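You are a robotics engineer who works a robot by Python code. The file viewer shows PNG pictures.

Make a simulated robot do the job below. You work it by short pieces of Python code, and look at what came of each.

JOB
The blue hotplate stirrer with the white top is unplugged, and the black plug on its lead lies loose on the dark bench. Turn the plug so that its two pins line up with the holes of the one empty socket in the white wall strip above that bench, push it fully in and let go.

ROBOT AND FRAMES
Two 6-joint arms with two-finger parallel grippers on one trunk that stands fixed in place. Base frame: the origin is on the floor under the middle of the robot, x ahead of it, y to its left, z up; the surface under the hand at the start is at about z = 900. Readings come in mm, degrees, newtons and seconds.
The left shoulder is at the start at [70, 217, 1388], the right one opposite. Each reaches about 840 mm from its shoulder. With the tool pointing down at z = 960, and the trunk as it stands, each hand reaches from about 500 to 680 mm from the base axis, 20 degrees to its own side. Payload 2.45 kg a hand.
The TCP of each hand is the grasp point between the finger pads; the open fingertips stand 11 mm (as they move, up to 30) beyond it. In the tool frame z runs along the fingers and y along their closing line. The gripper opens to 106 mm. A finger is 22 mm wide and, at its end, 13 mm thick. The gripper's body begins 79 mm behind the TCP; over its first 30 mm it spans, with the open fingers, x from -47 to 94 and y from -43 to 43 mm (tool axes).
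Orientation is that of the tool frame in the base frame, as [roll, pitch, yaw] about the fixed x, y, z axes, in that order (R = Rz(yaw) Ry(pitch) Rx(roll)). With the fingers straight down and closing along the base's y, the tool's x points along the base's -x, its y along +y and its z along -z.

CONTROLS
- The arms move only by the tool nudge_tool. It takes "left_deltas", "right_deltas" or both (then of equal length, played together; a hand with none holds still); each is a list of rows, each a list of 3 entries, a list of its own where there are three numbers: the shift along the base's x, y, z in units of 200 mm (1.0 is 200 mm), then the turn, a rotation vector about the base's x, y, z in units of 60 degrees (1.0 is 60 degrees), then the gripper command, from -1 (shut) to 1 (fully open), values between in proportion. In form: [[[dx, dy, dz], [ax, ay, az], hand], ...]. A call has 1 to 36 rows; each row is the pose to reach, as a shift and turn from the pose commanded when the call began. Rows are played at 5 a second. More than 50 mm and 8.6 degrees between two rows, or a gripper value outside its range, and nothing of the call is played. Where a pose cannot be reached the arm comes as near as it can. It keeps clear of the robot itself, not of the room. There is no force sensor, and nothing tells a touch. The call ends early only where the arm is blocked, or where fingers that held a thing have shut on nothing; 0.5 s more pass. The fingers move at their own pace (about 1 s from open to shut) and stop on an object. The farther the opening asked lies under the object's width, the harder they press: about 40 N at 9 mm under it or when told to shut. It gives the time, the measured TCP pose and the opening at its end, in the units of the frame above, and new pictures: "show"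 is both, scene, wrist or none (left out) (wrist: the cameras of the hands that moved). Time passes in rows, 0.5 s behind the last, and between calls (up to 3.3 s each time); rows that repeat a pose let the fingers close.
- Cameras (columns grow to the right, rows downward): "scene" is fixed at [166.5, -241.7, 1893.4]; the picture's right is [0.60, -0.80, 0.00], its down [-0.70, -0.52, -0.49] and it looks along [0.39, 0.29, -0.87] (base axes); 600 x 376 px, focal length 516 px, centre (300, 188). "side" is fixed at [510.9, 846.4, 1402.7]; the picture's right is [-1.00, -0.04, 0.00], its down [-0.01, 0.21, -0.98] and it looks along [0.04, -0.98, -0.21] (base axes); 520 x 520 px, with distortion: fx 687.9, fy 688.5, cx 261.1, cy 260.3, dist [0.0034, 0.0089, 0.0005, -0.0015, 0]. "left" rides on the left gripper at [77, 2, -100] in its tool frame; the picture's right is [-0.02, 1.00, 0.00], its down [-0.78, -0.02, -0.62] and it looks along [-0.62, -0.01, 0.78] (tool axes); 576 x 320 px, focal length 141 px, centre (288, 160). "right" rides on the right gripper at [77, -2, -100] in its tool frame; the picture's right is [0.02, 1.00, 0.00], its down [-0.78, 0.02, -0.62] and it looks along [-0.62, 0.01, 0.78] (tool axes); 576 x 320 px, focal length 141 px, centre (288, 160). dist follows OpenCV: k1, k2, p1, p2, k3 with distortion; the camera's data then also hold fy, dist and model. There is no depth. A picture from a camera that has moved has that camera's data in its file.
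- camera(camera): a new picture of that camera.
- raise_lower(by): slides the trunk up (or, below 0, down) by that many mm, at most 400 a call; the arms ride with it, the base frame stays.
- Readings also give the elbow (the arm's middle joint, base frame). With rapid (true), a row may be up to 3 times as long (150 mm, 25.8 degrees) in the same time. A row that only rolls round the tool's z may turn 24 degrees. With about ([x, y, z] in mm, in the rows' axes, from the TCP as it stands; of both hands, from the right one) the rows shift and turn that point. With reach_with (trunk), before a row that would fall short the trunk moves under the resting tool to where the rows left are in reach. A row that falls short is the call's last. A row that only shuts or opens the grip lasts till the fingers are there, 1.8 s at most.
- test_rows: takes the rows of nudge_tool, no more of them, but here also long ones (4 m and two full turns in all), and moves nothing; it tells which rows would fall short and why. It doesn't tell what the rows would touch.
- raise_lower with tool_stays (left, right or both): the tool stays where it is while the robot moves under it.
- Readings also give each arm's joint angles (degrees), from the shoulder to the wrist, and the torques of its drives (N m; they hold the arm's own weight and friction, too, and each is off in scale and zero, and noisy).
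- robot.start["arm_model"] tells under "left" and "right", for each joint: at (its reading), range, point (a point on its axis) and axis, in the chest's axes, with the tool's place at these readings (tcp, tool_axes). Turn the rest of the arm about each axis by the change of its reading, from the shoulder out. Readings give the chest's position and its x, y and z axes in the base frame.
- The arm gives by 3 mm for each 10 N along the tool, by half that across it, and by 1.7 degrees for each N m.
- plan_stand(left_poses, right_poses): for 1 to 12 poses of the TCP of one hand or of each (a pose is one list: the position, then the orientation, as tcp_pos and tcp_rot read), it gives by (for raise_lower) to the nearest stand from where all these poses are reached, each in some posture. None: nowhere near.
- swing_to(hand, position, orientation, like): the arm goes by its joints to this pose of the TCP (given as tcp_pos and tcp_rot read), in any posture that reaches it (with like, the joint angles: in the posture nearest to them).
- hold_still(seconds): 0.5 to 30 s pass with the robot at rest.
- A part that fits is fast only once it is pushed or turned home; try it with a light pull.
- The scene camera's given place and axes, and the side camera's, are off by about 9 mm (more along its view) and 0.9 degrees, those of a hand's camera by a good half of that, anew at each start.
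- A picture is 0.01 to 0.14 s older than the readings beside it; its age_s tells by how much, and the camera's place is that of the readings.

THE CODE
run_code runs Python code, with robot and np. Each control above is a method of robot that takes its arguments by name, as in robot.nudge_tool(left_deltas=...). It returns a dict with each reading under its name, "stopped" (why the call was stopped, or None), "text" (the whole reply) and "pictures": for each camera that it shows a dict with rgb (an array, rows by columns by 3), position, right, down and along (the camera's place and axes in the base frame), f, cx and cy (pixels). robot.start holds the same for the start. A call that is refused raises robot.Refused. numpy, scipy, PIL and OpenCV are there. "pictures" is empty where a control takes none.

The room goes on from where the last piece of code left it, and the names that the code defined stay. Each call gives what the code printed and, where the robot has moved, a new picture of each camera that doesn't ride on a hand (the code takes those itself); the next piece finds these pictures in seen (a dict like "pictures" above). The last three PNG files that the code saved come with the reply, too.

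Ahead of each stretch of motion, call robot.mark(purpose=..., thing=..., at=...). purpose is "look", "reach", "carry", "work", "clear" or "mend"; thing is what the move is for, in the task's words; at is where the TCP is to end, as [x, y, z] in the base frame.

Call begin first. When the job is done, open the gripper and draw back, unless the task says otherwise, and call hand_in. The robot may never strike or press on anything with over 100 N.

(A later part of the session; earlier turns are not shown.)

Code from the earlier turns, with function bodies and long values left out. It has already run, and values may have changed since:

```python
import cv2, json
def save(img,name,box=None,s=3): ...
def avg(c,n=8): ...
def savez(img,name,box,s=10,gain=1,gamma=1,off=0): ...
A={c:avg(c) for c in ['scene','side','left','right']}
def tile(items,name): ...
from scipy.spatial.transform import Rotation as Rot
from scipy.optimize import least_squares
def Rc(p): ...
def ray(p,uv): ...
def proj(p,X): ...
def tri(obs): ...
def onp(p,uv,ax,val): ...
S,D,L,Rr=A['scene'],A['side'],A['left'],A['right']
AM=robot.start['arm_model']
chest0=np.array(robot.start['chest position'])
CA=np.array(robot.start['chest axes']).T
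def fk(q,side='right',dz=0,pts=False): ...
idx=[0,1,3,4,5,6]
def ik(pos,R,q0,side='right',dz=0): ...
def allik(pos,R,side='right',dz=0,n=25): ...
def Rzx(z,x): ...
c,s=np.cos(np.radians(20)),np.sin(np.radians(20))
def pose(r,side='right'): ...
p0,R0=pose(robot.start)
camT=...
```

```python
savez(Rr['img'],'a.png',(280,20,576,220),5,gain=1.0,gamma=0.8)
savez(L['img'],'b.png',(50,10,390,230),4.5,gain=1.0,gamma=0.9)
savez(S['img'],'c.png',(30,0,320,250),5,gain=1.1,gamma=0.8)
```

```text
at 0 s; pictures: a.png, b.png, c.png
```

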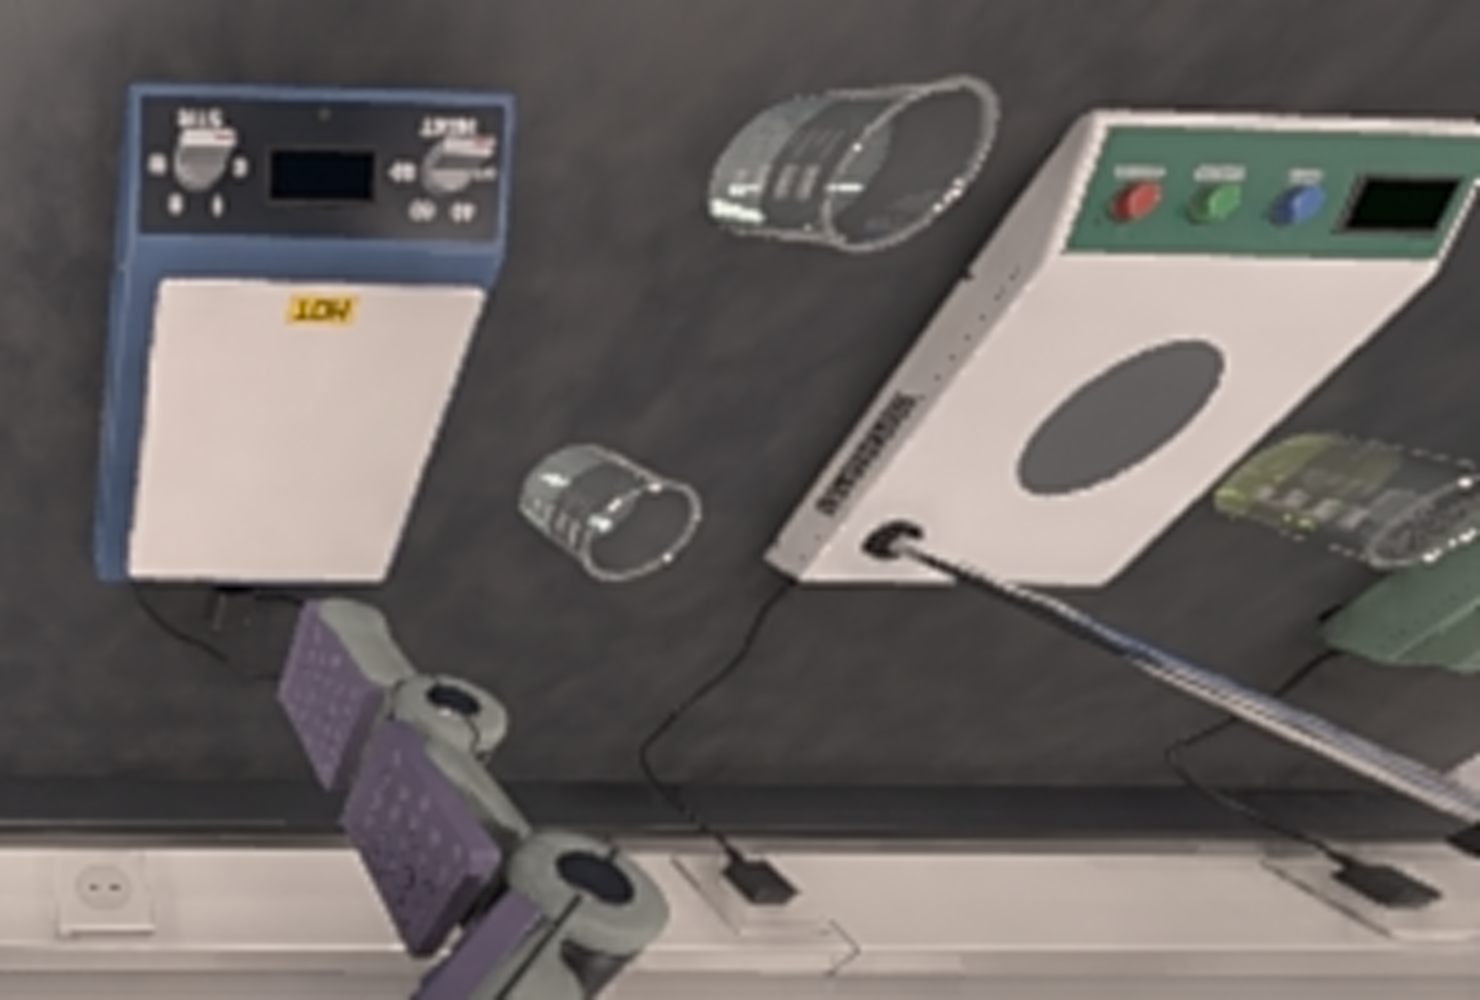

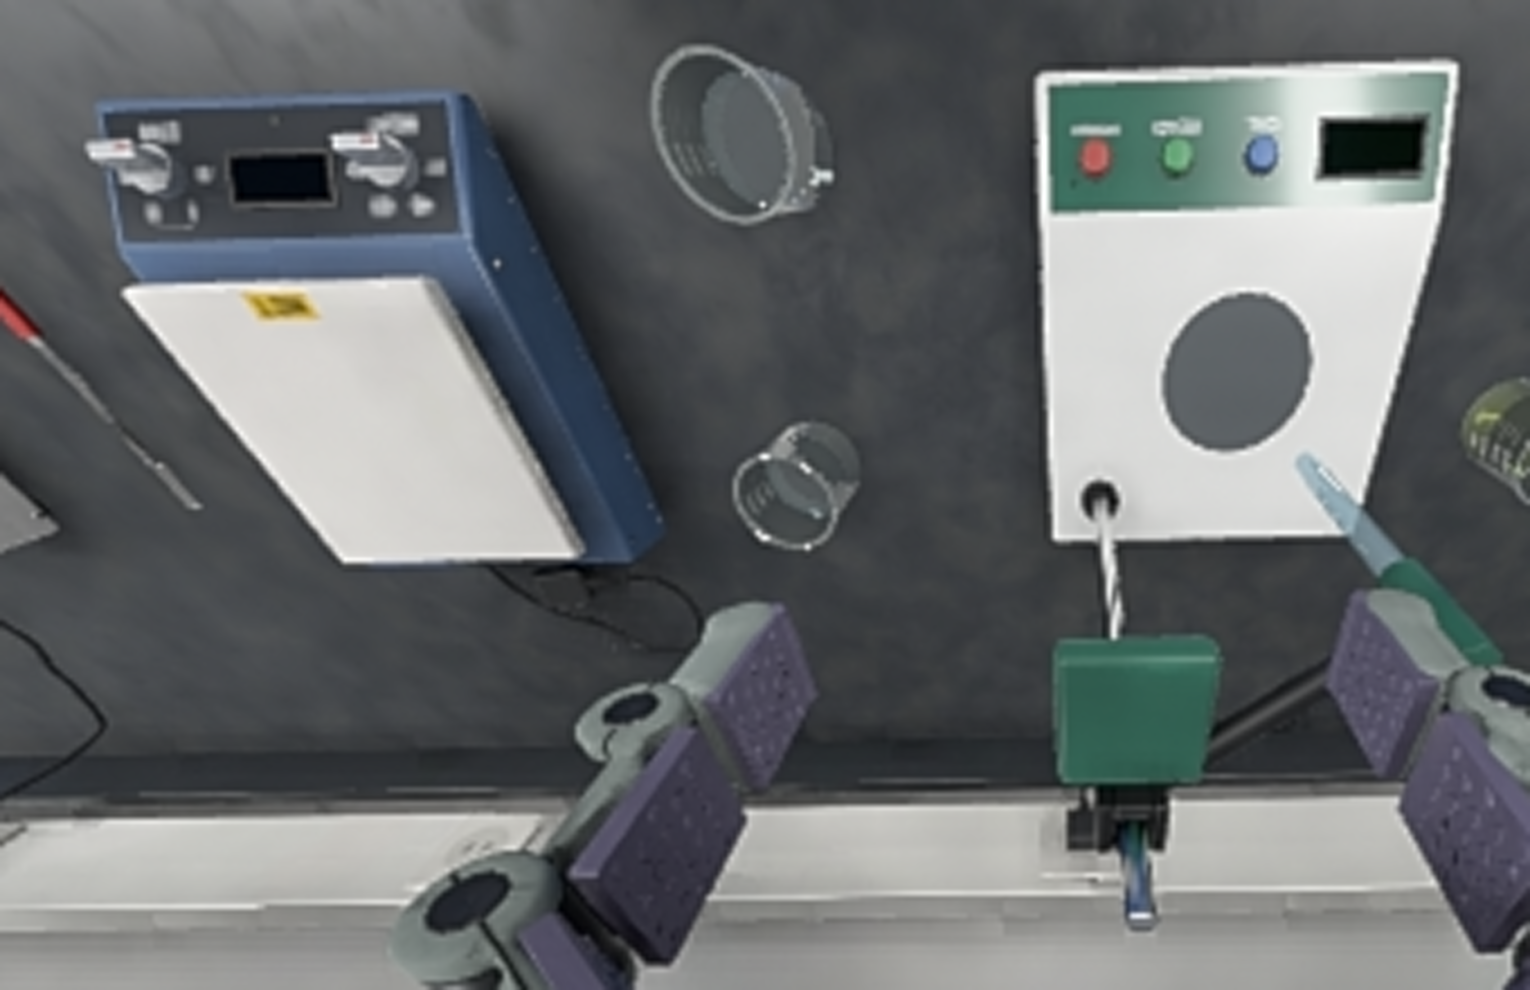

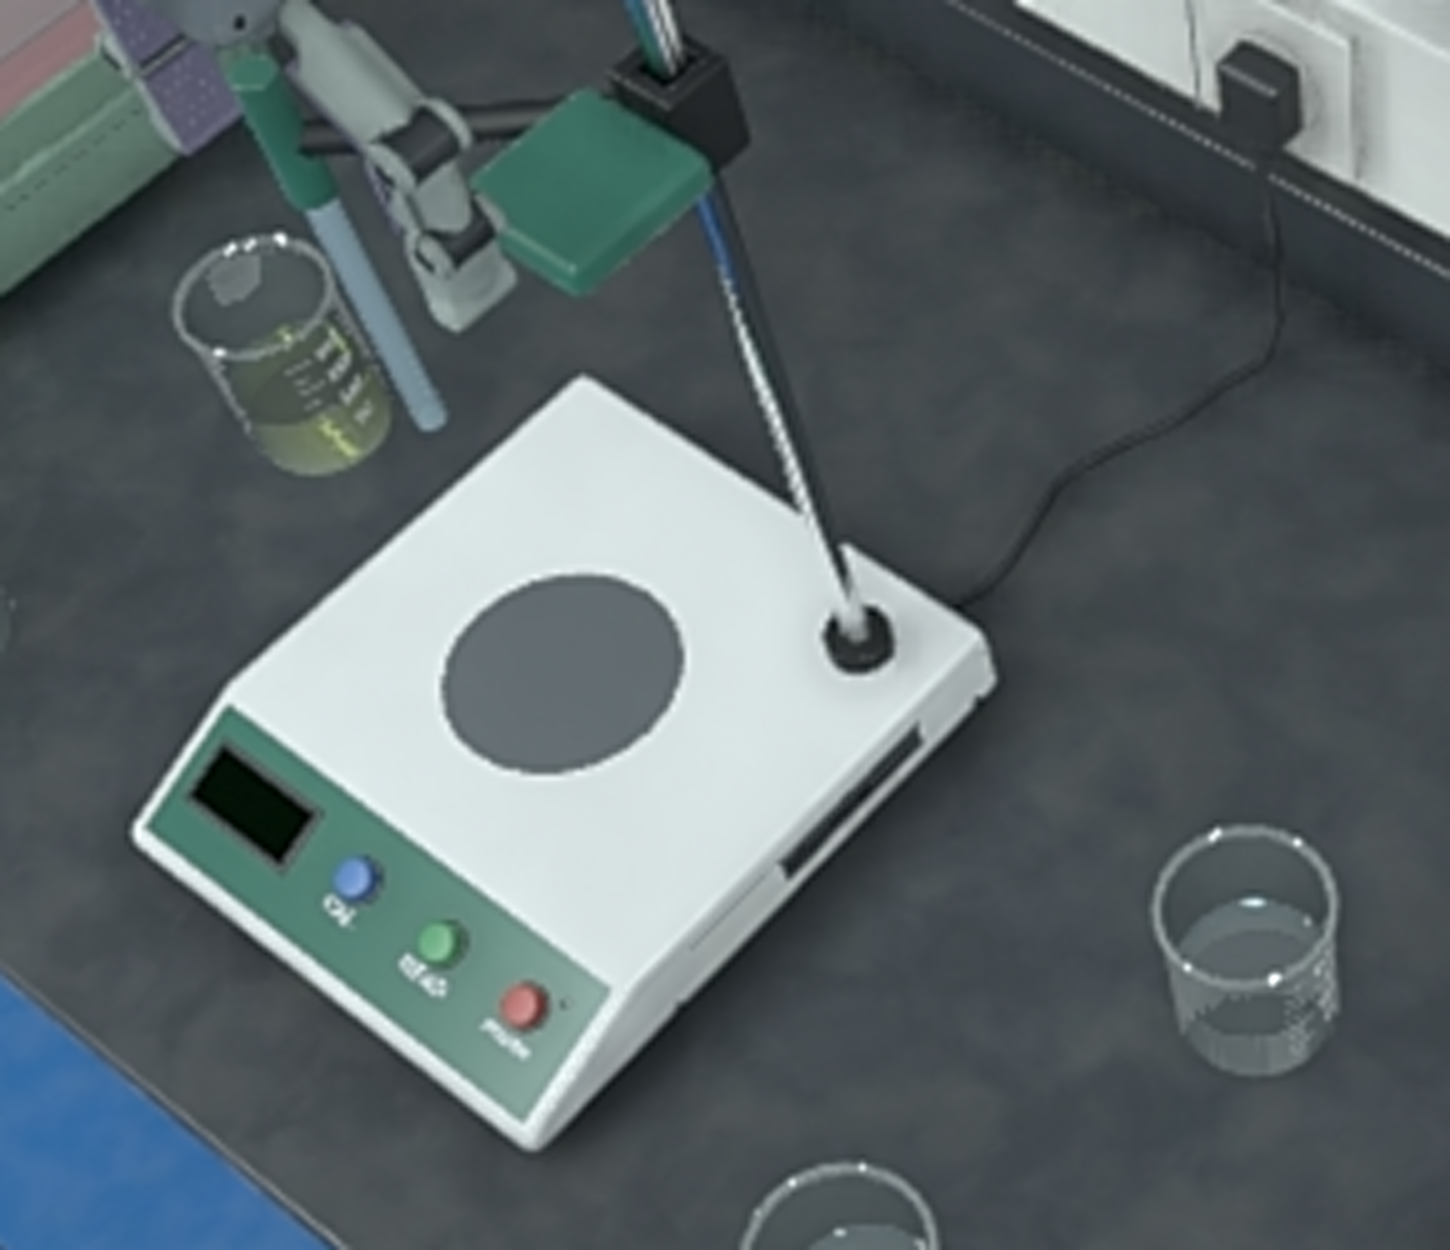

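```python
savez(D['img'],'a.png',(220,260,480,500),5,gain=1.1,gamma=0.8)
savez(D['img'],'b.png',(120,0,320,100),5,gain=1.0,gamma=1)
savez(Rr['img'],'c.png',(40,10,290,170),5,gain=1.0,gamma=0.8)
```

```text
at 0 s; pictures: a.png, b.png, c.png
```

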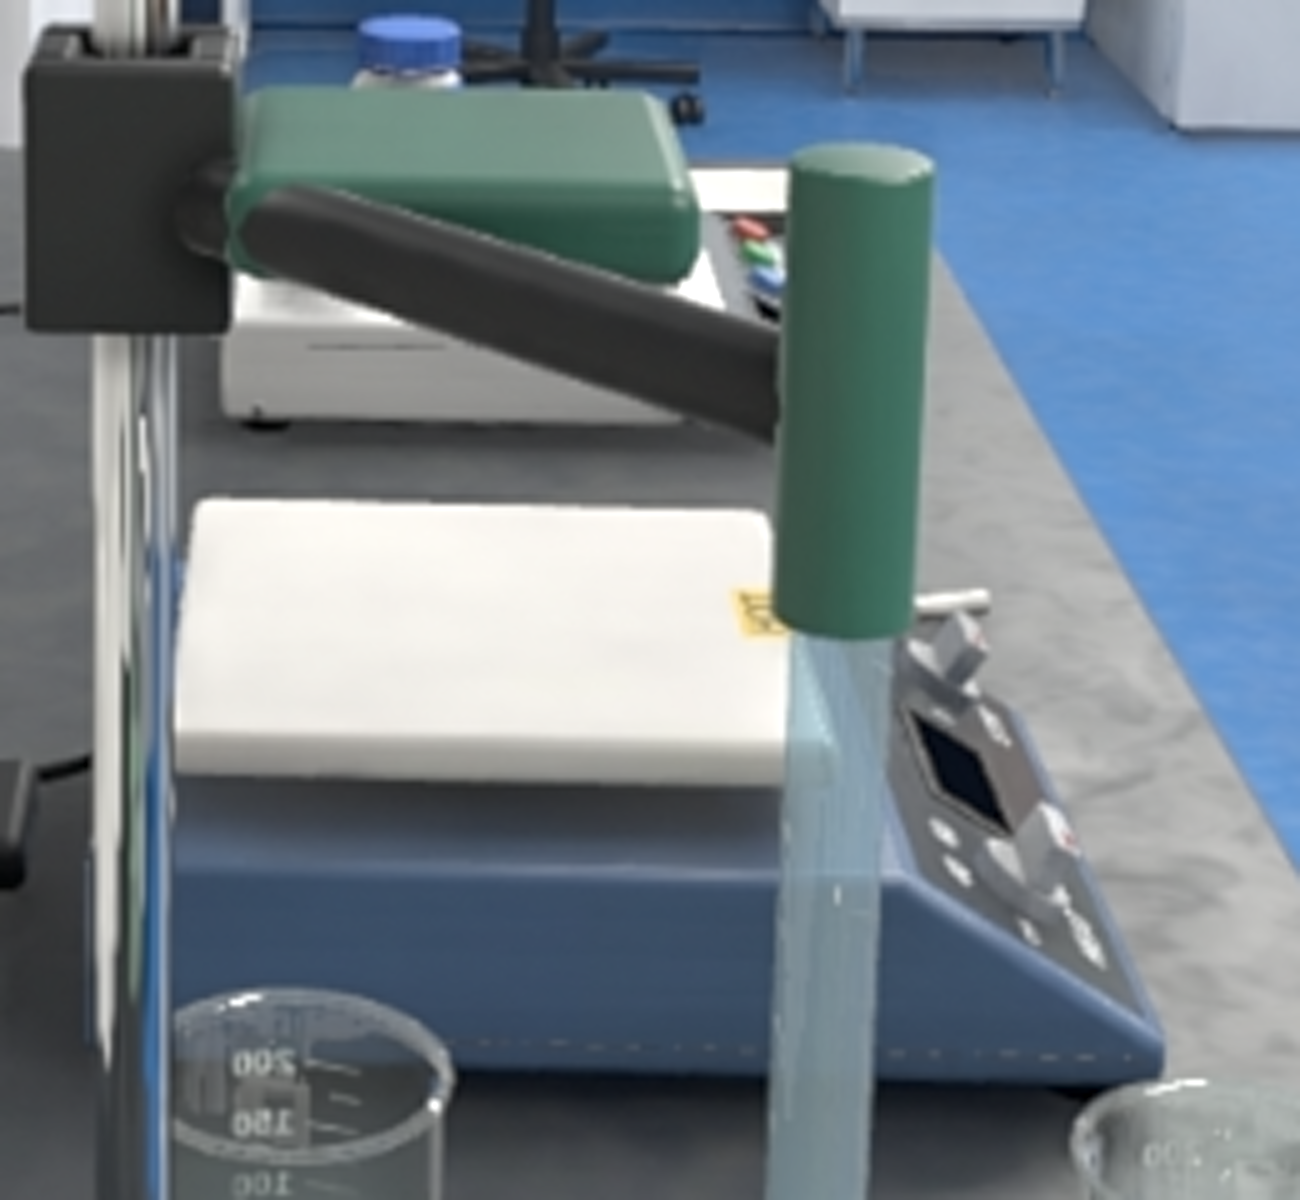

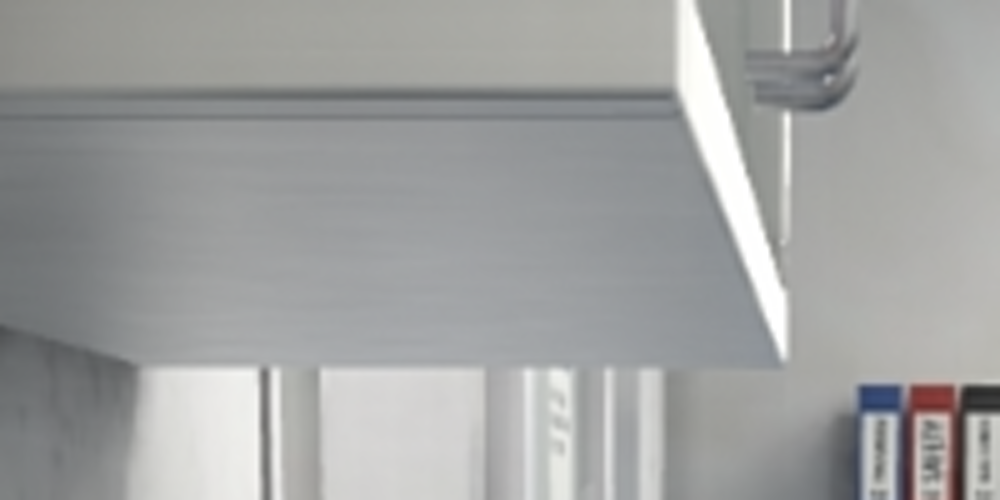

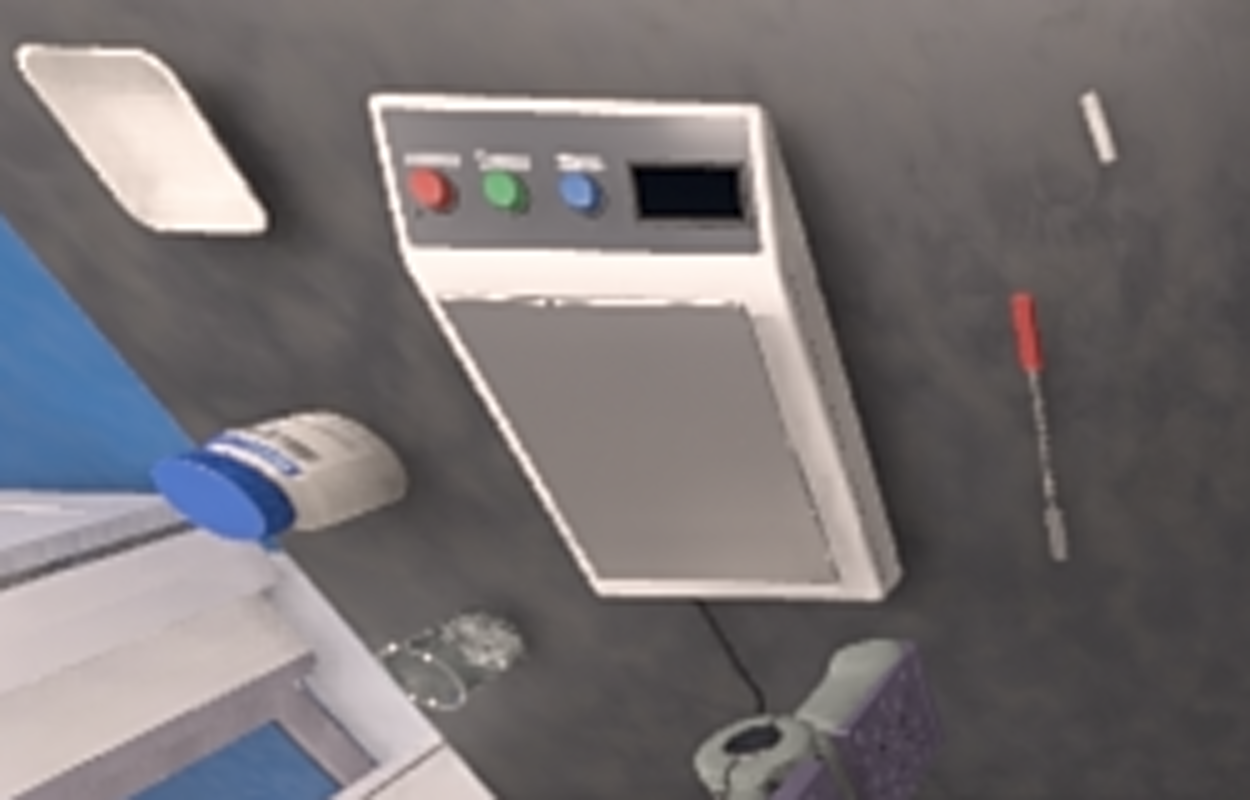

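```python
V={'S':('scene',S),'D':('side',D),'L':('left',L),'R':('right',Rr)}
OBS=[]
def ob(v,x0,y0,s,**k):
    for n,(a,b) in k.items(): OBS.append((v,n,np.array([x0+a/s,y0+b/s])))
ob('S',500,115,12,hL=(317,359),hR=(428,419))
ob('D',75,280,12,hL=(247,438),hR=(287,399))
ob('R',280,120,10,hL=(229,774),hR=(187,774))
ob('S',260,180,5,hot=(452,673),disp=(347,845),pBL=(513,165),pBR=(944,443),pFL=(217,546),pFR=(662,875),hotBL=(418,626),hotBR=(512,688),n40=(183,668),n60=(233,707),n80=(232,773),bBL=(492,139))
ob('S',30,0,5,red=(521,1007),grn=(437,943),blu=(353,877),disp2=(253,804),circ=(563,672),g1=(611,989),g2=(526,1123),g3=(230,704),g4=(146,830),bk1=(1245,906),ptop=(253,70),ptip=(430,419))
ob('R',280,20,5,hot=(322,310),disp=(322,176),pBL=(385,580),pBR=(129,578),pFL=(487,290),pFR=(160,279),n40=(462,213),n60=(423,211),n80=(402,172),red=(1138,200),grn=(1219,202),blu=(1302,204),disp2=(1402,204),circ=(1118,420),g1=(1063,251),g2=(1110,125),g3=(1438,258),bk1=(641,532))
ob('L',50,10,4.5,hot=(281,306),disp=(281,178),pBL=(573,558),pBR=(342,562),pFL=(424,278),pFR=(122,288),n40=(422,205),n60=(383,205),red=(1095,157),grn=(1177,155),blu=(1262,152),disp2=(1372,147),circ=(1236,375),g1=(1051,213),g2=(1048,86),g3=(1434,201),g4=(1448,73),bk1=(787,503),ptip=(1305,462))
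ob('D',220,260,5,disp=(961,770),pBR=(197,498),pFR=(765,511),hotBL=(741,636),hotBR=(729,589),ptop=(862,163),cap=(410,27),red2=(750,226),grn2=(759,251),n80=(943,831),n60=(958,873),bar=(988,600))
ob('R',40,10,5,cap=(212,497),red2=(428,187),grn2=(502,189),bar=(1089,95))
ob('L',0,0,2.5,bar=(56,70))
# tool-fixed marks: (view, hand-view giving the tool pose, kind, sx, sy, uv)
TOB=[]
def tob(v,hv,x0,y0,s,lst):
    for kind,sx,sy,a,b in lst: TOB.append((v,hv,kind,sx,sy,np.array([x0+a/s,y0+b/s])))
tob('R','R',130,110,5,[('tip',1,-1,467,144),('tip',-1,-1,494,238),('tip',1,1,1058,151),('tip',-1,1,1028,247),('j1',1,-1,302,240),('j1',1,1,1203,249),('j2',1,-1,137,418),('j2',1,1,1345,427)])
tob('L','L',50,10,4.5,[('tip',1,-1,783,606),('tip',-1,-1,817,692),('tip',1,1,1354,593),('tip',-1,1,1325,680),('j1',1,-1,631,708),('j1',1,1,1512,690),('j2',1,-1,468,901)])
tob('D','L',320,0,5,[('tip',-1,-1,455,885)])
tob('D','R',320,0,5,[('tip',-1,-1,180,712)])
tob('S','L',30,0,5,[('tip',1,1,190,152)])
Rct={}
for v,sd in [('R','right'),('L','left')]:
    Rct[sd]=pose(robot.start,sd)[1].T@Rc(V[v][1]); print(Rct[sd].round(4).tolist())
# nominal mounts (mirror-averaged)
M=np.diag([1,-1,1]);N=np.diag([-1,1,1])
U,_,Vt=np.linalg.svd(Rct['right']+M@Rct['left']@N); Rct['right']=U@Vt; Rct['left']=M@Rct['right']@N
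tct={'right':np.array([77,-2,-100.]),'left':np.array([77,2,-100.])}
def toolof(p,sd):
    R=Rc(p)@Rct[sd].T; return p['position']-R@tct[sd],R
def adj(p,c):
    R=Rc(p); q={k:v for k,v in p.items() if k not in('rgb','img')}
    q['position']=p['position']+R@c[:3]; R2=R@Rot.from_rotvec(np.radians(c[3:6])).as_matrix()
    q['right'],q['down'],q['along']=R2.T; return q
TK0={'tip':([11,53,11],[1,.5,1]),'j1':([14,66,-20],[3,5,5]),'j2':([14,68,-51],[3,5,5])}
def BA(verbose=True):
    names=sorted({n for v,n,_ in OBS if sum(m==n for _,m,_ in OBS)>1})
    cams=['scene','side','left','right']; hv=[v for v in V if V[v][0] in('left','right')]; tk=list(TK0)
    X0=[tri([(V[v][1],uv) for v,m,uv in OBS if m==n])[0] for n in names]
    x0=np.r_[np.zeros(24+6*len(hv)),np.ravel([TK0[k][0] for k in tk]),np.ravel(X0)]
    def un(x):
        C={c:x[6*i:6*i+6] for i,c in enumerate(cams)};k=24
        H={v:x[k+6*i:k+6*i+6] for i,v in enumerate(hv)};k+=6*len(hv)
        T={t:x[k+3*i:k+3*i+3] for i,t in enumerate(tk)};k+=3*len(tk)
        X={n:x[k+3*i:k+3*i+3] for i,n in enumerate(names)}
        B={v:(adj(V[v][1],H[v]) if v in H else V[v][1]) for v in V}
        W={v:adj(B[v],C[V[v][0]]) for v in V}
        TP={v:toolof(B[v],V[v][0]) for v in hv}
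        return C,H,T,X,W,TP
    def f(x):
        C,H,T,X,W,TP=un(x); r=[]
        for v in V:
            o=[(X[n],uv) for w,n,uv in OBS if w==v and n in X]+[(TP[h][0]+TP[h][1]@(T[k]*[sx,sy,1]),uv) for w,h,k,sx,sy,uv in TOB if w==v]
            if o: r.append(((proj(W[v],np.array([a for a,b in o]))-np.array([b for a,b in o]))/0.35).ravel())
        for c in cams:
            k=1 if c in('scene','side') else .55
            r.append(C[c]/(k*np.array([7,7,12,.8,.8,.8])))
        for v in hv: r.append(H[v]/np.array([.7,.7,.7,.08,.08,.08]))
        for t in tk: r.append((T[t]-TK0[t][0])/TK0[t][1])
        return np.concatenate(r)
    s=least_squares(f,x0,loss='soft_l1',f_scale=2,x_scale='jac')
    C,H,T,X,W,TP=un(s.x)
    if verbose:
        print('cost',s.cost,len(s.fun)-len(s.x)); print(C);print(H);print(T)
        for v,n,uv in OBS:
            if n in X:
                e=proj(W[v],X[n])-uv
                if np.abs(e).max()>.8: print('res',v,n,e)
        for w,h,k,sx,sy,uv in TOB:
            e=proj(W[w],TP[h][0]+TP[h][1]@(T[k]*[sx,sy,1]))-uv
            if np.abs(e).max()>.8: print('tres',w,h,k,sx,sy,e)
    return C,H,T,X,W,TP
C,H,T,X,W,TP=BA()
for n in X: print(n,X[n])
for a,b in [((310,575),(835,385)),((455,645),(860,222)),((535,535),(665,212)),((395,475),(628,375)),((250,498),(715,508))]:
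    print(tri([(W['S'],(370+a[0]/10,170+a[1]/10)),(W['D'],(140+b[0]/10,390+b[1]/10))]))
```

```text
[[0.021, -0.7834, -0.6211], [0.9998, 0.0154, 0.0144], [-0.0017, -0.6213, 0.7836]]
[[-0.0211, -0.7831, -0.6215], [0.9998, -0.0164, -0.0133], [0.0002, -0.6216, 0.7833]]
cost 131.07698794938614 115
{'scene': array([ -9.98,   4.21, -13.75,  -0.82,  -1.25,   0.31]), 'side': array([ 0.8 ,  5.41,  5.62,  0.22, -0.07,  0.14]), 'left': array([ 0.2 , -3.36,  7.98, -0.35, -0.03,  0.32]), 'right': array([ 4.98,  1.88, -0.27,  0.12,  0.14,  0.28])}
{'L': array([-0.09, -0.1 , -0.18, -0.  , -0.02,  0.  ]), 'R': array([ 0.06,  0.21,  0.21, -0.  ,  0.01,  0.02])}
{'tip': array([10.78, 53.62, 10.83]), 'j1': array([ 12.92,  65.35, -20.5 ]), 'j2': array([ 12.85,  66.23, -52.33])}
res S n60 [-1.25  0.51]
res S n80 [ 1.5  -0.33]
res L pFR [-0.85 -0.12]
res L n60 [ 3.47 -0.22]
res D pFR [0.22 0.85]
res D n80 [10.01  0.13]
res D n60 [-1.89 -0.79]
bar [ 265.97 -405.79  905.52]
bk1 [521.99 119.47 992.92]
blu [324.49 460.86 938.68]
cap [ 476.65 -978.88 1002.56]
circ [451.86 459.09 947.61]
disp [ 321.7  -150.81  949.91]
disp2 [323.75 529.39 934.53]
g1 [351.15 327.53 945.15]
g2 [289.22 327.05 919.96]
g3 [351.16 571.8  944.16]
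g4 [289.29 574.48 913.89]
grn [324.14 407.55 938.74]
grn2 [ 315.41 -738.77  947.31]
hL [ 830.47 -241.12 1073.74]
hR [ 830.13 -259.92 1073.93]
hot [ 383.21 -150.85 1000.1 ]
hotBL [ 391.07 -132.   1000.14]
hotBR [ 391.47 -170.54 1000.09]
n40 [336.78 -66.04 956.51]
n60 [335.7  -87.04 948.15]
n80 [ 319.9  -104.77  951.62]
pBL [ 558.9   -58.03 1002.43]
pBR [ 560.01 -246.37 1000.05]
pFL [371.49 -56.32 996.  ]
pFR [ 370.96 -246.36  996.41]
ptip [ 451.21  459.06 1123.29]
ptop [ 451.77  459.91 1298.2 ]
red [323.93 356.13 938.84]
red2 [ 315.21 -779.24  948.36]
(array([ 609.41, -125.34,  933.64]), [array([-0.1,  0.1]), array([-0.1, -0.1])])
(array([ 608.32, -158.05,  945.3 ]), [array([-0.,  0.]), array([-0., -0.])])
(array([ 638.64, -158.51,  946.15]), [array([ 0.1, -0.1]), array([0.1, 0.1])])
(array([ 640.32, -127.39,  933.3 ]), [array([ 0.2, -0.3]), array([0.4, 0.2])])
(array([ 624.  , -104.83,  922.62]), [array([ 0.4, -0.5]), array([0.9, 0.4])])
at 0 s; pictures: none, as the robot has not moved
```

```python
OBS[:]=[o for o in OBS if not(o[0]=='D' and o[1] in('n80','n60'))]
ob('D',220,260,5,n60=(943,831),n40=(958,873))
C,H,T,X,W,TP=BA()
print(X['hL'],X['hR'],X['pBL'])
print('blue back',tri([(W['S'],(260+492/5,180+139/5)),(W['D'],(220+86/5,260+858/5))]))
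print('shelf front edge', [onp(W['S'],np.array(uv)/2.5,0,x) for uv in [(850,0),(1500,300)] for x in (540,)], onp(W['D'],(120+680/5,95/5),0,550),onp(W['D'],(120+785/5,362/5),0,550),onp(W['D'],(120+137/5,365/5),0,875))
print(onp(W['D'],(120+785/5,362/5),1,onp(W['D'],(120+137/5,365/5),0,875)[1]))
qs=np.array(AM['right']['at'])
for hp in [[624,-142,1060],[624,-142,1090],[600,-150,1120]]:
    q,e=ik(np.array(hp),Rzx([0,0,-1],[0,1,0]),[59,-6,0,40,-3,-90,96]); print(hp,q,e)
q,e=ik(np.array([624,-142,1070]),Rzx([0,0,-1],[0,1,0]),[59,-6,0,40,-3,-90,96])
for t in np.linspace(0,1,11):
    qq=qs+(q-qs)*t; p,R=fk(qq); pts=fk(qq,pts=True)
    print(round(t,1),'tcp',p.round(0),'z',R[:,2],'wrist',pts[5].round(0),'elbow',pts[3].round(0))
def rpy(R): return list(Rot.from_matrix(R).as_euler('xyz',degrees=True))
print(robot.plan_stand(right_poses=[[624,-142,1070]+rpy(Rzx([0,0,-1],[0,1,0])),[624,-142,950]+rpy(Rzx([0,0,-1],[0,1,0])),[760,-250,1084]+rpy(Rzx([c,0,-s],[0,0,-1])),[800,-250,1084]+rpy(Rzx([c,0,-s],[0,0,-1]))])['text'])
```

```text
cost 37.60094719088014 115
{'scene': array([-10.74,   4.7 , -13.88,  -0.79,  -1.21,   0.31]), 'side': array([ 0.12,  5.87,  2.76,  0.21, -0.06,  0.12]), 'left': array([ 0.18, -3.41,  7.93, -0.39, -0.03,  0.32]), 'right': array([ 5.02,  1.91, -0.35,  0.13,  0.13,  0.29])}
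{'L': array([-0.12, -0.17, -0.16, -0.  , -0.02,  0.01]), 'R': array([ 0.07,  0.28,  0.19, -0.  ,  0.01,  0.03])}
{'tip': array([10.79, 53.65, 10.82]), 'j1': array([ 12.88,  65.43, -20.46]), 'j2': array([ 12.78,  66.35, -52.31])}
[ 831.58 -241.14 1072.87] [ 831.23 -259.97 1073.05] [ 559.    -57.97 1002.44]
blue back (array([580.61, -38.06, 969.06]), [array([ 0.4, -0.5]), array([0.9, 0.4])])
shelf front edge [array([ 540.  ,    9.93, 1496.35]), array([ 540.  , -282.48, 1508.36])] [ 550.     37.11 1503.37] [  550.   -1186.39  1520.11] [ 875.   -952.25 1505.69]
[ 545.49 -952.25 1505.85]
[624, -142, 1060] [  47.99   -8.72    0.     58.38   -6.08 -106.63   94.76] 6.49676315012026e-13
[624, -142, 1090] [  49.8    -8.91    0.     60.65   -6.14 -110.69   94.66] 3.8656161646000217e-13
[600, -150, 1120] [  46.29   -9.26    0.     70.89   -7.64 -115.     93.21] 15.942936941320362
0.0 tcp [ 383. -323. 1362.] z [ 0. -0. -1.] wrist [ 383. -323. 1579.] elbow [  70. -386. 1634.]
0.1 tcp [ 415. -381. 1375.] z [ 0.16  0.01 -0.99] wrist [ 380. -384. 1589.] elbow [  63. -445. 1581.]
0.2 tcp [ 443. -440. 1370.] z [ 0.29  0.01 -0.96] wrist [ 381. -443. 1578.] elbow [  66. -488. 1514.]
0.3 tcp [ 471. -490. 1345.] z [ 0.38  0.01 -0.93] wrist [ 388. -493. 1546.] elbow [  82. -511. 1442.]
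0.4 tcp [ 499. -524. 1300.] z [ 0.42  0.01 -0.91] wrist [ 407. -526. 1496.] elbow [ 110. -512. 1369.]
0.5 tcp [ 529. -531. 1240.] z [ 0.42  0.02 -0.91] wrist [ 439. -535. 1437.] elbow [ 147. -493. 1304.]
0.6 tcp [ 561. -507. 1176.] z [ 0.37  0.04 -0.93] wrist [ 481. -515. 1377.] elbow [ 189. -454. 1250.]
0.7 tcp [ 592. -449. 1118.] z [ 0.29  0.06 -0.96] wrist [ 530. -462. 1325.] elbow [ 232. -398. 1214.]
0.8 tcp [ 616. -362. 1077.] z [ 0.19  0.08 -0.98] wrist [ 576. -379. 1289.] elbow [ 270. -328. 1196.]
0.9 tcp [ 629. -256. 1060.] z [ 0.08  0.06 -0.99] wrist [ 611. -270. 1276.] elbow [ 297. -251. 1197.]
1.0 tcp [ 624. -142. 1070.] z [ 0. -0. -1.] wrist [ 624. -142. 1287.] elbow [ 310. -171. 1215.]
by: None
at 0 s; pictures: scene, side
```

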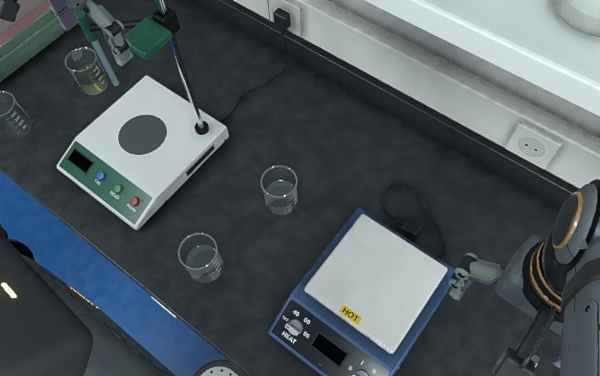

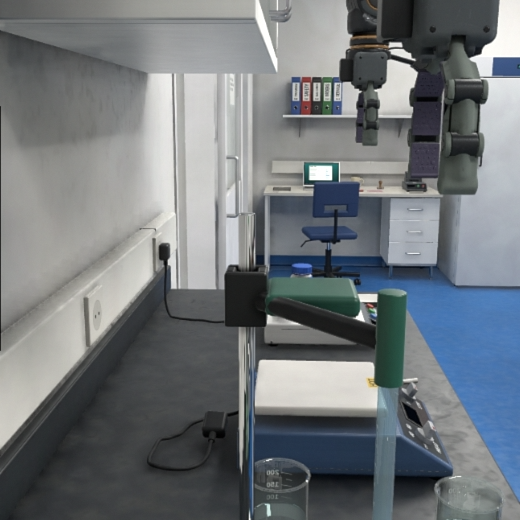

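```python
print(c,s)
Rg=Rzx([0,0,-1],[0,1,0]); Ri=Rzx([c,0,-s],[0,0,-1])
for p,R in [([624,-142,1090],Rg),([624,-142,1070],Rg),([624,-142,1040],Rg),([624,-142,1000],Rg),([624,-142,950],Rg),([760,-250,1084],Ri),([800,-250,1084],Ri)]:
    print(p,np.round(rpy(R)),robot.plan_stand(right_poses=[p+rpy(R)])['text'],[q.round(0) for q in allik(np.array(p),R)])
```

```text
0.9396926207859084 0.3420201433256687
[624, -142, 1090] [180.   0.  90.] by: 0.0 [array([  50.,   -9.,    0.,   61.,   -6., -111.,   95.])]
[624, -142, 1070] [180.   0.  90.] by: 0.0 [array([  49.,   -9.,    0.,   59.,   -6., -108.,   95.])]
[624, -142, 1040] [180.   0.  90.] by: 0.0 [array([  47.,   -9.,    0.,   56.,   -6., -104.,   95.])]
[624, -142, 1000] [180.   0.  90.] by: -100.0 [array([ 46.,  -8.,   0.,  51.,  -6., -97.,  95.])]
[624, -142, 950] [180.   0.  90.] by: -100.0 [array([ 47.,  -8.,   0.,  41.,  -5., -88.,  96.])]
[760, -250, 1084] [180.  70. 180.] by: -200.0 [array([ 28.,   4.,   0.,  71.,   7., -29.,  -3.])]
[800, -250, 1084] [180.  70. 180.] by: -200.0 [array([ 37.,   4.,   0.,  56.,   8., -23.,  -5.])]
at 0 s; pictures: scene, side
```

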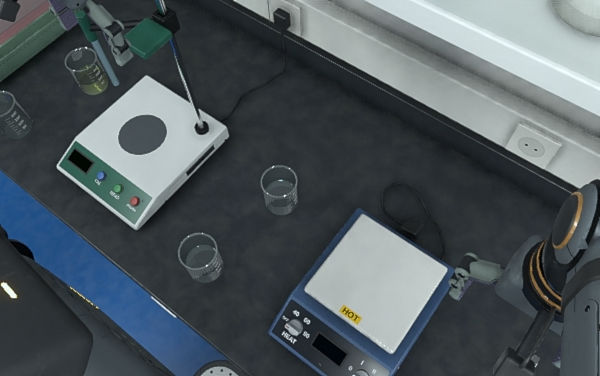

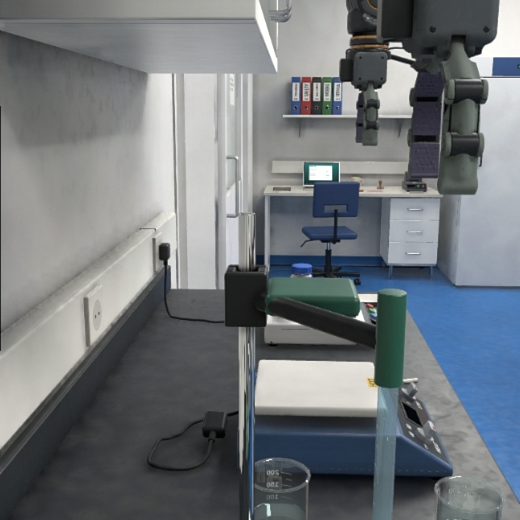

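```python
import time
t0=time.time()
def ps(p,R): return robot.plan_stand(right_poses=[[float(v) for v in p]+rpy(R)])['by']
for j2 in [-10,0,5,10,20]:
    row=[]
    for j1 in [20,30,40,45,50,60]:
        p,R=fk([j1,j2,0,55,8,-40,0]); row.append(ps(p,R))
    print(j2,row,round(time.time()-t0))
```

```text
-10 [-500.0, -300.0, -200.0, -100.0, -100.0, 0.0] 0
0 [-200.0, -200.0, -200.0, -100.0, -100.0, 0.0] 1
5 [-200.0, -300.0, -200.0, -100.0, -100.0, 0.0] 1
10 [-200.0, -300.0, -200.0, -100.0, -100.0, 0.0] 2
20 [-200.0, -200.0, -200.0, -100.0, -100.0, 0.0] 2
at 0 s; pictures: scene, side
```

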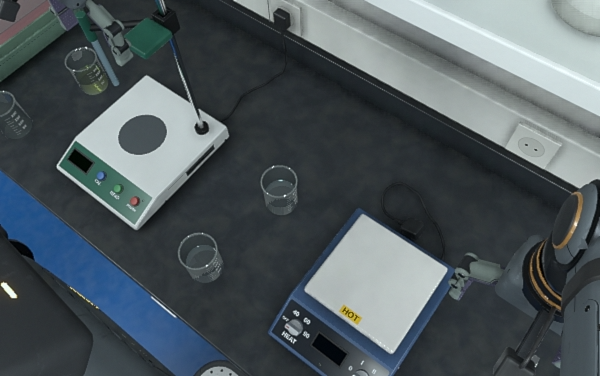

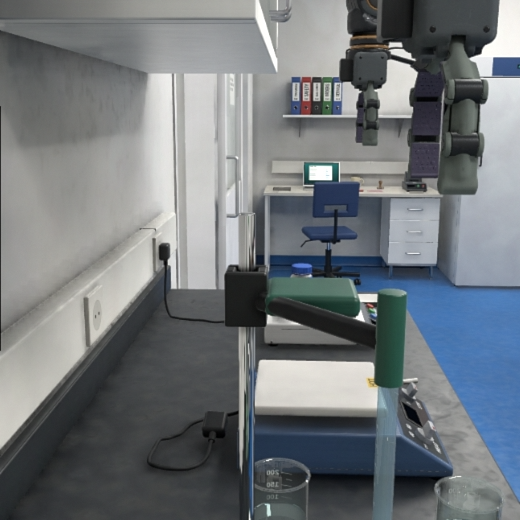

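```python
def row(p,R,pc,Rcur,g):
    return [[float(v) for v in (np.array(p)-pc)/200],[float(v) for v in np.degrees(Rot.from_matrix(R@Rcur.T).as_rotvec())/60],float(g)]
pc=np.array([385.5,-323,1363]);
for p,R in [([624,-142,1070],Rg),([624,-142,950],Rg),([760,-250,1084],Ri),([800,-250,1084],Ri)]:
    r=robot.test_rows(right_deltas=[row(p,R,pc,R0,1)]); print(p,r['text'],'\n')
```

```text
[624, -142, 1070] right hand would fall short: row 1 (row 1: joint 2 at its end (1 is at the shoulder); short by 407.0 mm and 88.0 degrees; another posture of the arm reaches the last pose; with reach_with the robot looks for a place from which the rows are in reach) 

[624, -142, 950] right hand would fall short: row 1 (row 1: joint 2 at its end (1 is at the shoulder); short by 488.0 mm and 86.0 degrees; another posture of the arm reaches the last pose; with reach_with the robot looks for a place from which the rows are in reach) 

[760, -250, 1084] right hand would fall short: row 1 (row 1: joint 2 at its end (1 is at the shoulder); short by 380.0 mm and 56.0 degrees; another posture of the arm reaches the last pose; with reach_with the robot looks for a place from which the rows are in reach) 

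[800, -250, 1084] right hand would fall short: row 1 (row 1: joint 2 at its end (1 is at the shoulder); short by 448.0 mm and 62.0 degrees; another posture of the arm reaches the last pose; with reach_with the robot looks for a place from which the rows are in reach)
at 0 s; pictures: scene, side
```

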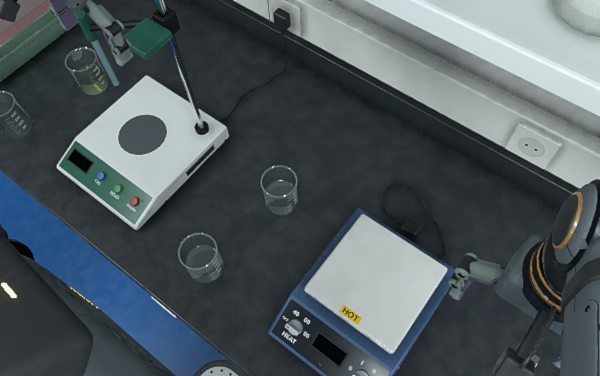

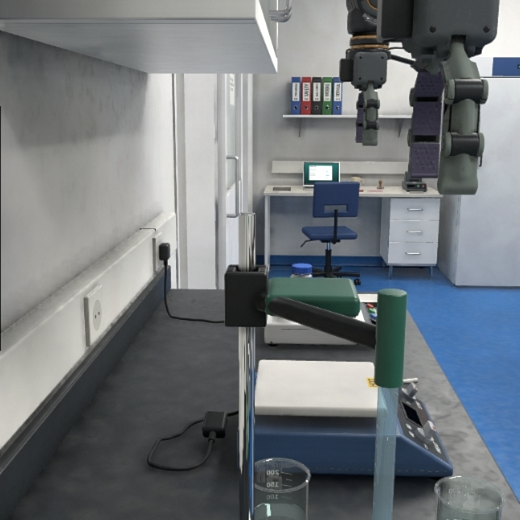

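```python
def chk(q):
    a=fk(qs)[0]; b=fk(q)[0]; d=(b-a)/np.linalg.norm(b-a); dev=0;zmin=1e9;sh=1e9
    for t in np.linspace(0,1,41):
        qq=qs+(q-qs)*t; p,R=fk(qq); w=fk(qq,pts=True)[5]
        dev=max(dev,np.linalg.norm((p-a)-d*((p-a)@d))); zmin=min(zmin,p[2])
        sh=min(sh,np.hypot(max(545-w[0],0),max(1503-w[2],0)))
    return round(dev),round(zmin),round(sh)
for hp,yaw in [([600,-300,1100],80),([590,-340,1100],75),([580,-370,1100],70),([570,-400,1100],70),([600,-380,1100],70)]:
  for tilt in (0,10):
    R=Rot.from_euler('y',-tilt,degrees=True).as_matrix()@Rot.from_euler('z',-yaw,degrees=True).as_matrix()@np.diag([-1,1,-1.])
    q,e=ik(np.array(hp),R,[59,-6,0,40,-3,-90,96]); print(hp,tilt,q.round(0),round(e,1),chk(q))
```

```text
[600, -300, 1100] 0 [  45.   11.    0.   70.    9. -115.   76.] 3.2 (220, 1098, 119)
[600, -300, 1100] 10 [  38.   13.    0.   83.   12. -110.   78.] 0.0 (183, 1100, 128)
[590, -340, 1100] 0 [  44.   17.    0.   71.   13. -115.   69.] 2.7 (208, 1099, 119)
[590, -340, 1100] 10 [  36.   20.    0.   83.   19. -110.   73.] 0.0 (169, 1100, 128)
[580, -370, 1100] 0 [  43.   21.    0.   72.   17. -115.   63.] 1.7 (198, 1099, 120)
[580, -370, 1100] 10 [  35.   25.    0.   83.   24. -109.   67.] 0.0 (158, 1100, 128)
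[570, -400, 1100] 0 [  42.   25.    0.   72.   21. -115.   61.] 0.0 (189, 1100, 120)
[570, -400, 1100] 10 [  33.   30.    0.   83.   29. -107.   66.] 0.0 (149, 1100, 129)
[600, -380, 1100] 0 [  48.   20.    0.   63.   15. -112.   60.] 0.0 (222, 1100, 116)
[600, -380, 1100] 10 [  39.   24.    0.   76.   22. -106.   64.] 0.0 (178, 1100, 123)
at 0 s; pictures: none, as the robot has not moved
```

```python
for hp,yaw in [([615,-170,1085],88),([615,-200,1085],88),([615,-230,1085],86),([610,-200,1075],88)]:
  for tilt in (10,14,18):
    R=Rot.from_euler('y',-tilt,degrees=True).as_matrix()@Rot.from_euler('z',-yaw,degrees=True).as_matrix()@np.diag([-1,1,-1.])
    q,e=ik(np.array(hp),R,[59,-6,0,40,-3,-90,96]); print(hp,tilt,q.round(0),round(e,1),chk(q))
```

```text
[615, -170, 1085] 10 [  39.   -7.    0.   79.   -6. -107.   89.] 0.0 (231, 1079, 132)
[615, -170, 1085] 14 [  36.   -7.    0.   83.   -7. -105.   89.] 0.0 (221, 1079, 135)
[615, -170, 1085] 18 [  33.   -8.    0.   87.   -8. -102.   88.] 0.0 (211, 1080, 138)
[615, -200, 1085] 10 [  39.   -2.    0.   79.   -2. -108.   88.] 0.0 (221, 1082, 131)
[615, -200, 1085] 14 [  36.   -3.    0.   84.   -3. -105.   88.] 0.0 (210, 1083, 134)
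[615, -200, 1085] 18 [  33.   -3.    0.   88.   -3. -102.   88.] 0.0 (199, 1083, 137)
[615, -230, 1085] 10 [  39.    2.    0.   79.    2. -108.   86.] 0.0 (213, 1085, 130)
[615, -230, 1085] 14 [  36.    2.    0.   84.    2. -105.   86.] 0.0 (201, 1085, 133)
[615, -230, 1085] 18 [  33.    2.    0.   88.    2. -102.   86.] 0.0 (189, 1085, 136)
[610, -200, 1075] 10 [  37.   -2.    0.   80.   -2. -107.   88.] 0.0 (219, 1073, 133)
[610, -200, 1075] 14 [  34.   -3.    0.   85.   -3. -105.   88.] 0.0 (208, 1074, 136)
[610, -200, 1075] 18 [  31.   -3.    0.   89.   -3. -102.   88.] 0.0 (197, 1074, 139)
at 0 s; pictures: none, as the robot has not moved
```

```python
hp=[610,-260,1090]
R1=Rot.from_euler('y',-14,degrees=True).as_matrix()@Rot.from_euler('z',-85,degrees=True).as_matrix()@np.diag([-1,1,-1.])
q,e=ik(np.array(hp),R1,[59,-6,0,40,-3,-90,96]); print(q,chk(q))
robot.mark(purpose='reach',thing='black plug of the hotplate stirrer',at=[624,-142,952])
r=robot.swing_to(hand='right',position=hp,orientation=rpy(R1),like=[float(v) for v in q])
print(r['text'])
pc=np.array(hp,float);Rcur=R1
A1={c_:avg(c_) for c_ in ['scene','side','right']}
savez(A1['right']['img'],'a.png',(0,0,576,320),2.5,gain=1.1,gamma=0.7)
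print(toolof(A1['right'],'right'))
```

```text
[  35.24    7.01    0.     84.95    6.8  -106.23   84.36] (188, 1090, 132)
t: 5.4
left_tcp_pos: [401.6, 337.8, 1359.4]
left_tcp_rot: [180.0, -0.1, 180.0]
left_width: 106.1
left_joint angles: [3.8, 144.3, 0.0, 111.5, 143.2, -76.4, 12.7]
left_joint torques: [8.23, 7.36, 0.32, -4.74, 0.07, -0.08, -0.11]
left_elbow: [82.7, 390.1, 1631.4]
right_tcp_pos: [610.4, -259.5, 1089.2]
right_tcp_rot: [166.2, 1.0, 95.2]
right_width: 106.0
right_joint angles: [34.8, 7.3, 0.0, 86.0, 7.4, -106.9, 84.4]
right_joint torques: [14.71, 1.59, -0.11, 7.04, 0.02, 0.32, 0.02]
right_elbow: [262.6, -256.2, 1162.1]
trunk travel left (down, up): [-861.0, 79.0]
chest position: [5.5, 1.0, 1387.9]
chest axes: [[1.0, 0.0, -0.0028], [0.0, 1.0, -0.0004], [0.0028, 0.0004, 1.0]]
(array([ 610.23, -260.52, 1091.39]), array([[-0.09,  0.97,  0.24],
       [ 1.  ,  0.09,  0.  ],
       [-0.02,  0.24, -0.97]]))
at 5 s; pictures: scene, side, a.png
```

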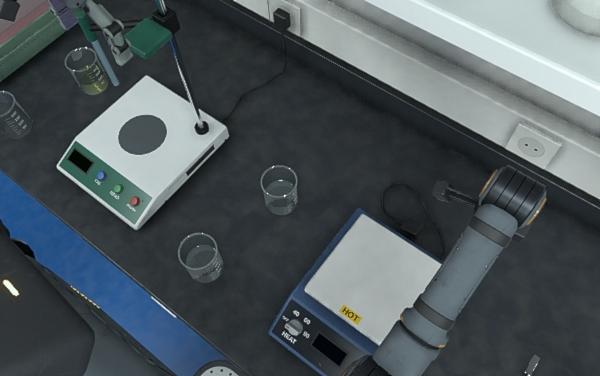

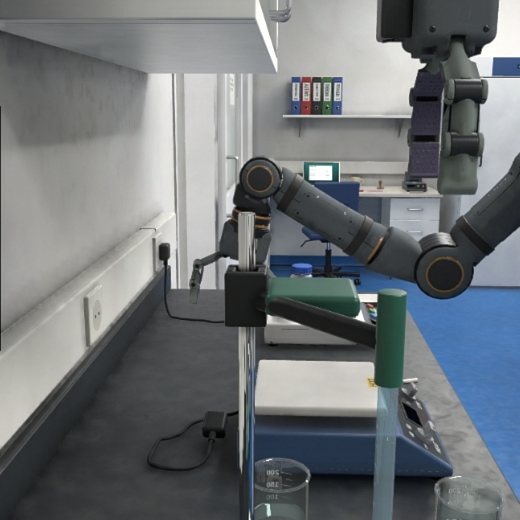

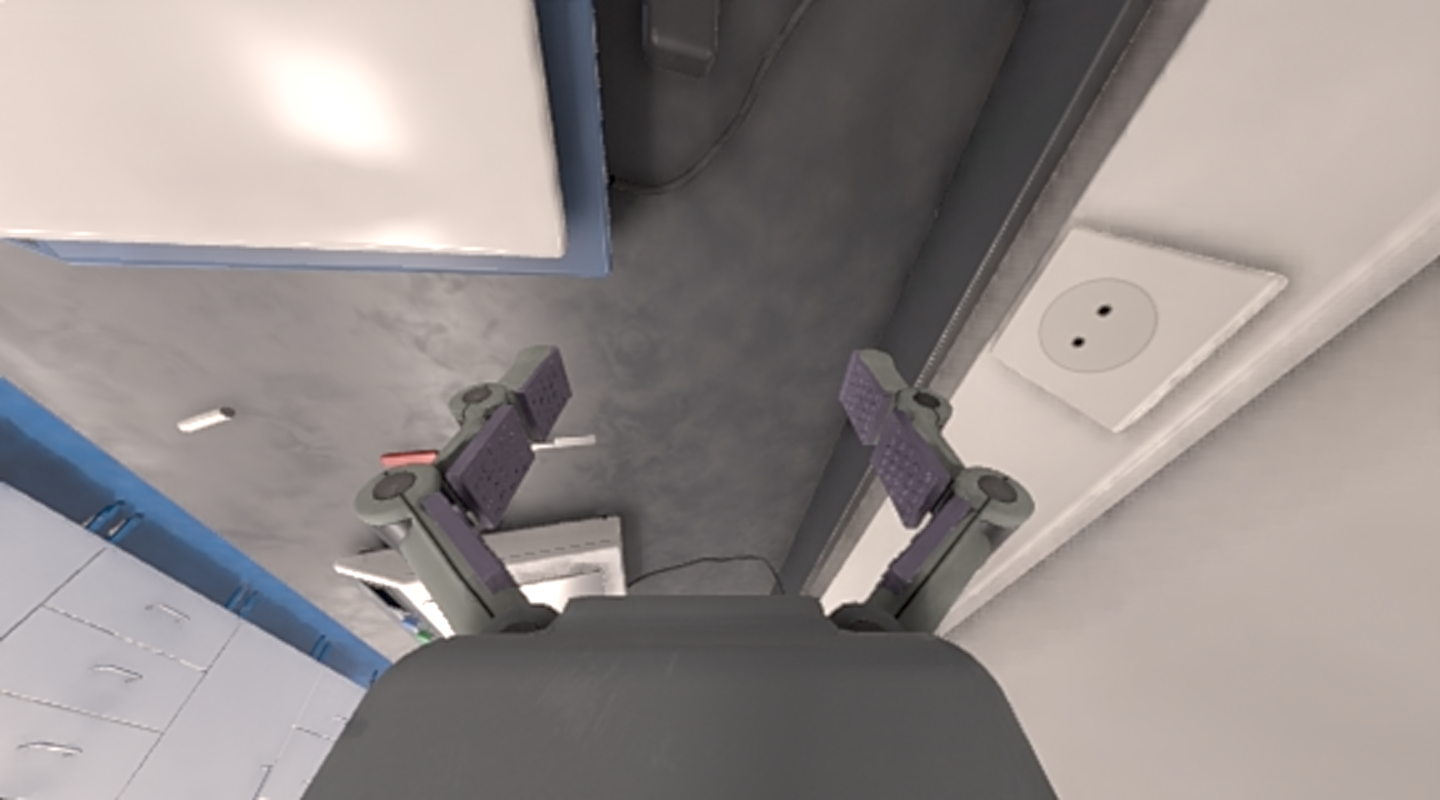

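```python
savez(A1['right']['img'],'a.png',(200,0,340,120),9,gain=1.8,gamma=0.8)
savez(A1['right']['img'],'b.png',(385,80,525,185),9,gain=1.1,gamma=1)
savez(A1['side']['img'],'c.png',(170,220,270,320),9,gain=1.3,gamma=.7)
def blob(img,uv,r=3.5):
    g=img.mean(2); uv=np.array(uv,float)
    for _ in range(4):
        yy,xx=np.mgrid[:g.shape[0],:g.shape[1]]+.5; d=np.hypot(xx-uv[0],yy-uv[1])
        bg=np.median(g[(d>r)&(d<r+1.5)]); w=np.clip(bg-g,0,None)*(d<=r); w=np.clip(w-.12*w.max(),0,None)
        uv=np.array([(w*xx).sum(),(w*yy).sum()])/w.sum()
    return uv
print(blob(A1['right']['img'],(1104/2.5,311/2.5),4.5),blob(A1['right']['img'],(1078/2.5,342/2.5),4.5))
for v,n,uv in OBS:
    if n in('hL','hR'): print(v,n,uv,blob(V[v][1]['img'],uv,{'S':3,'D':2.3,'R':2}[v]))
```

```text
[441.77 124.29] [431.35 136.93]
S hL [526.42 144.92] [526.48 144.99]
S hR [535.67 149.92] [535.83 149.94]
D hL [ 95.58 316.5 ] [ 95.6  316.59]
D hR [ 98.92 313.25] [ 98.96 313.33]
R hL [302.9 197.4] [302.96 197.5 ]
R hR [298.7 197.4] [298.8 197.5]
at 5 s; pictures: a.png, b.png, c.png
```

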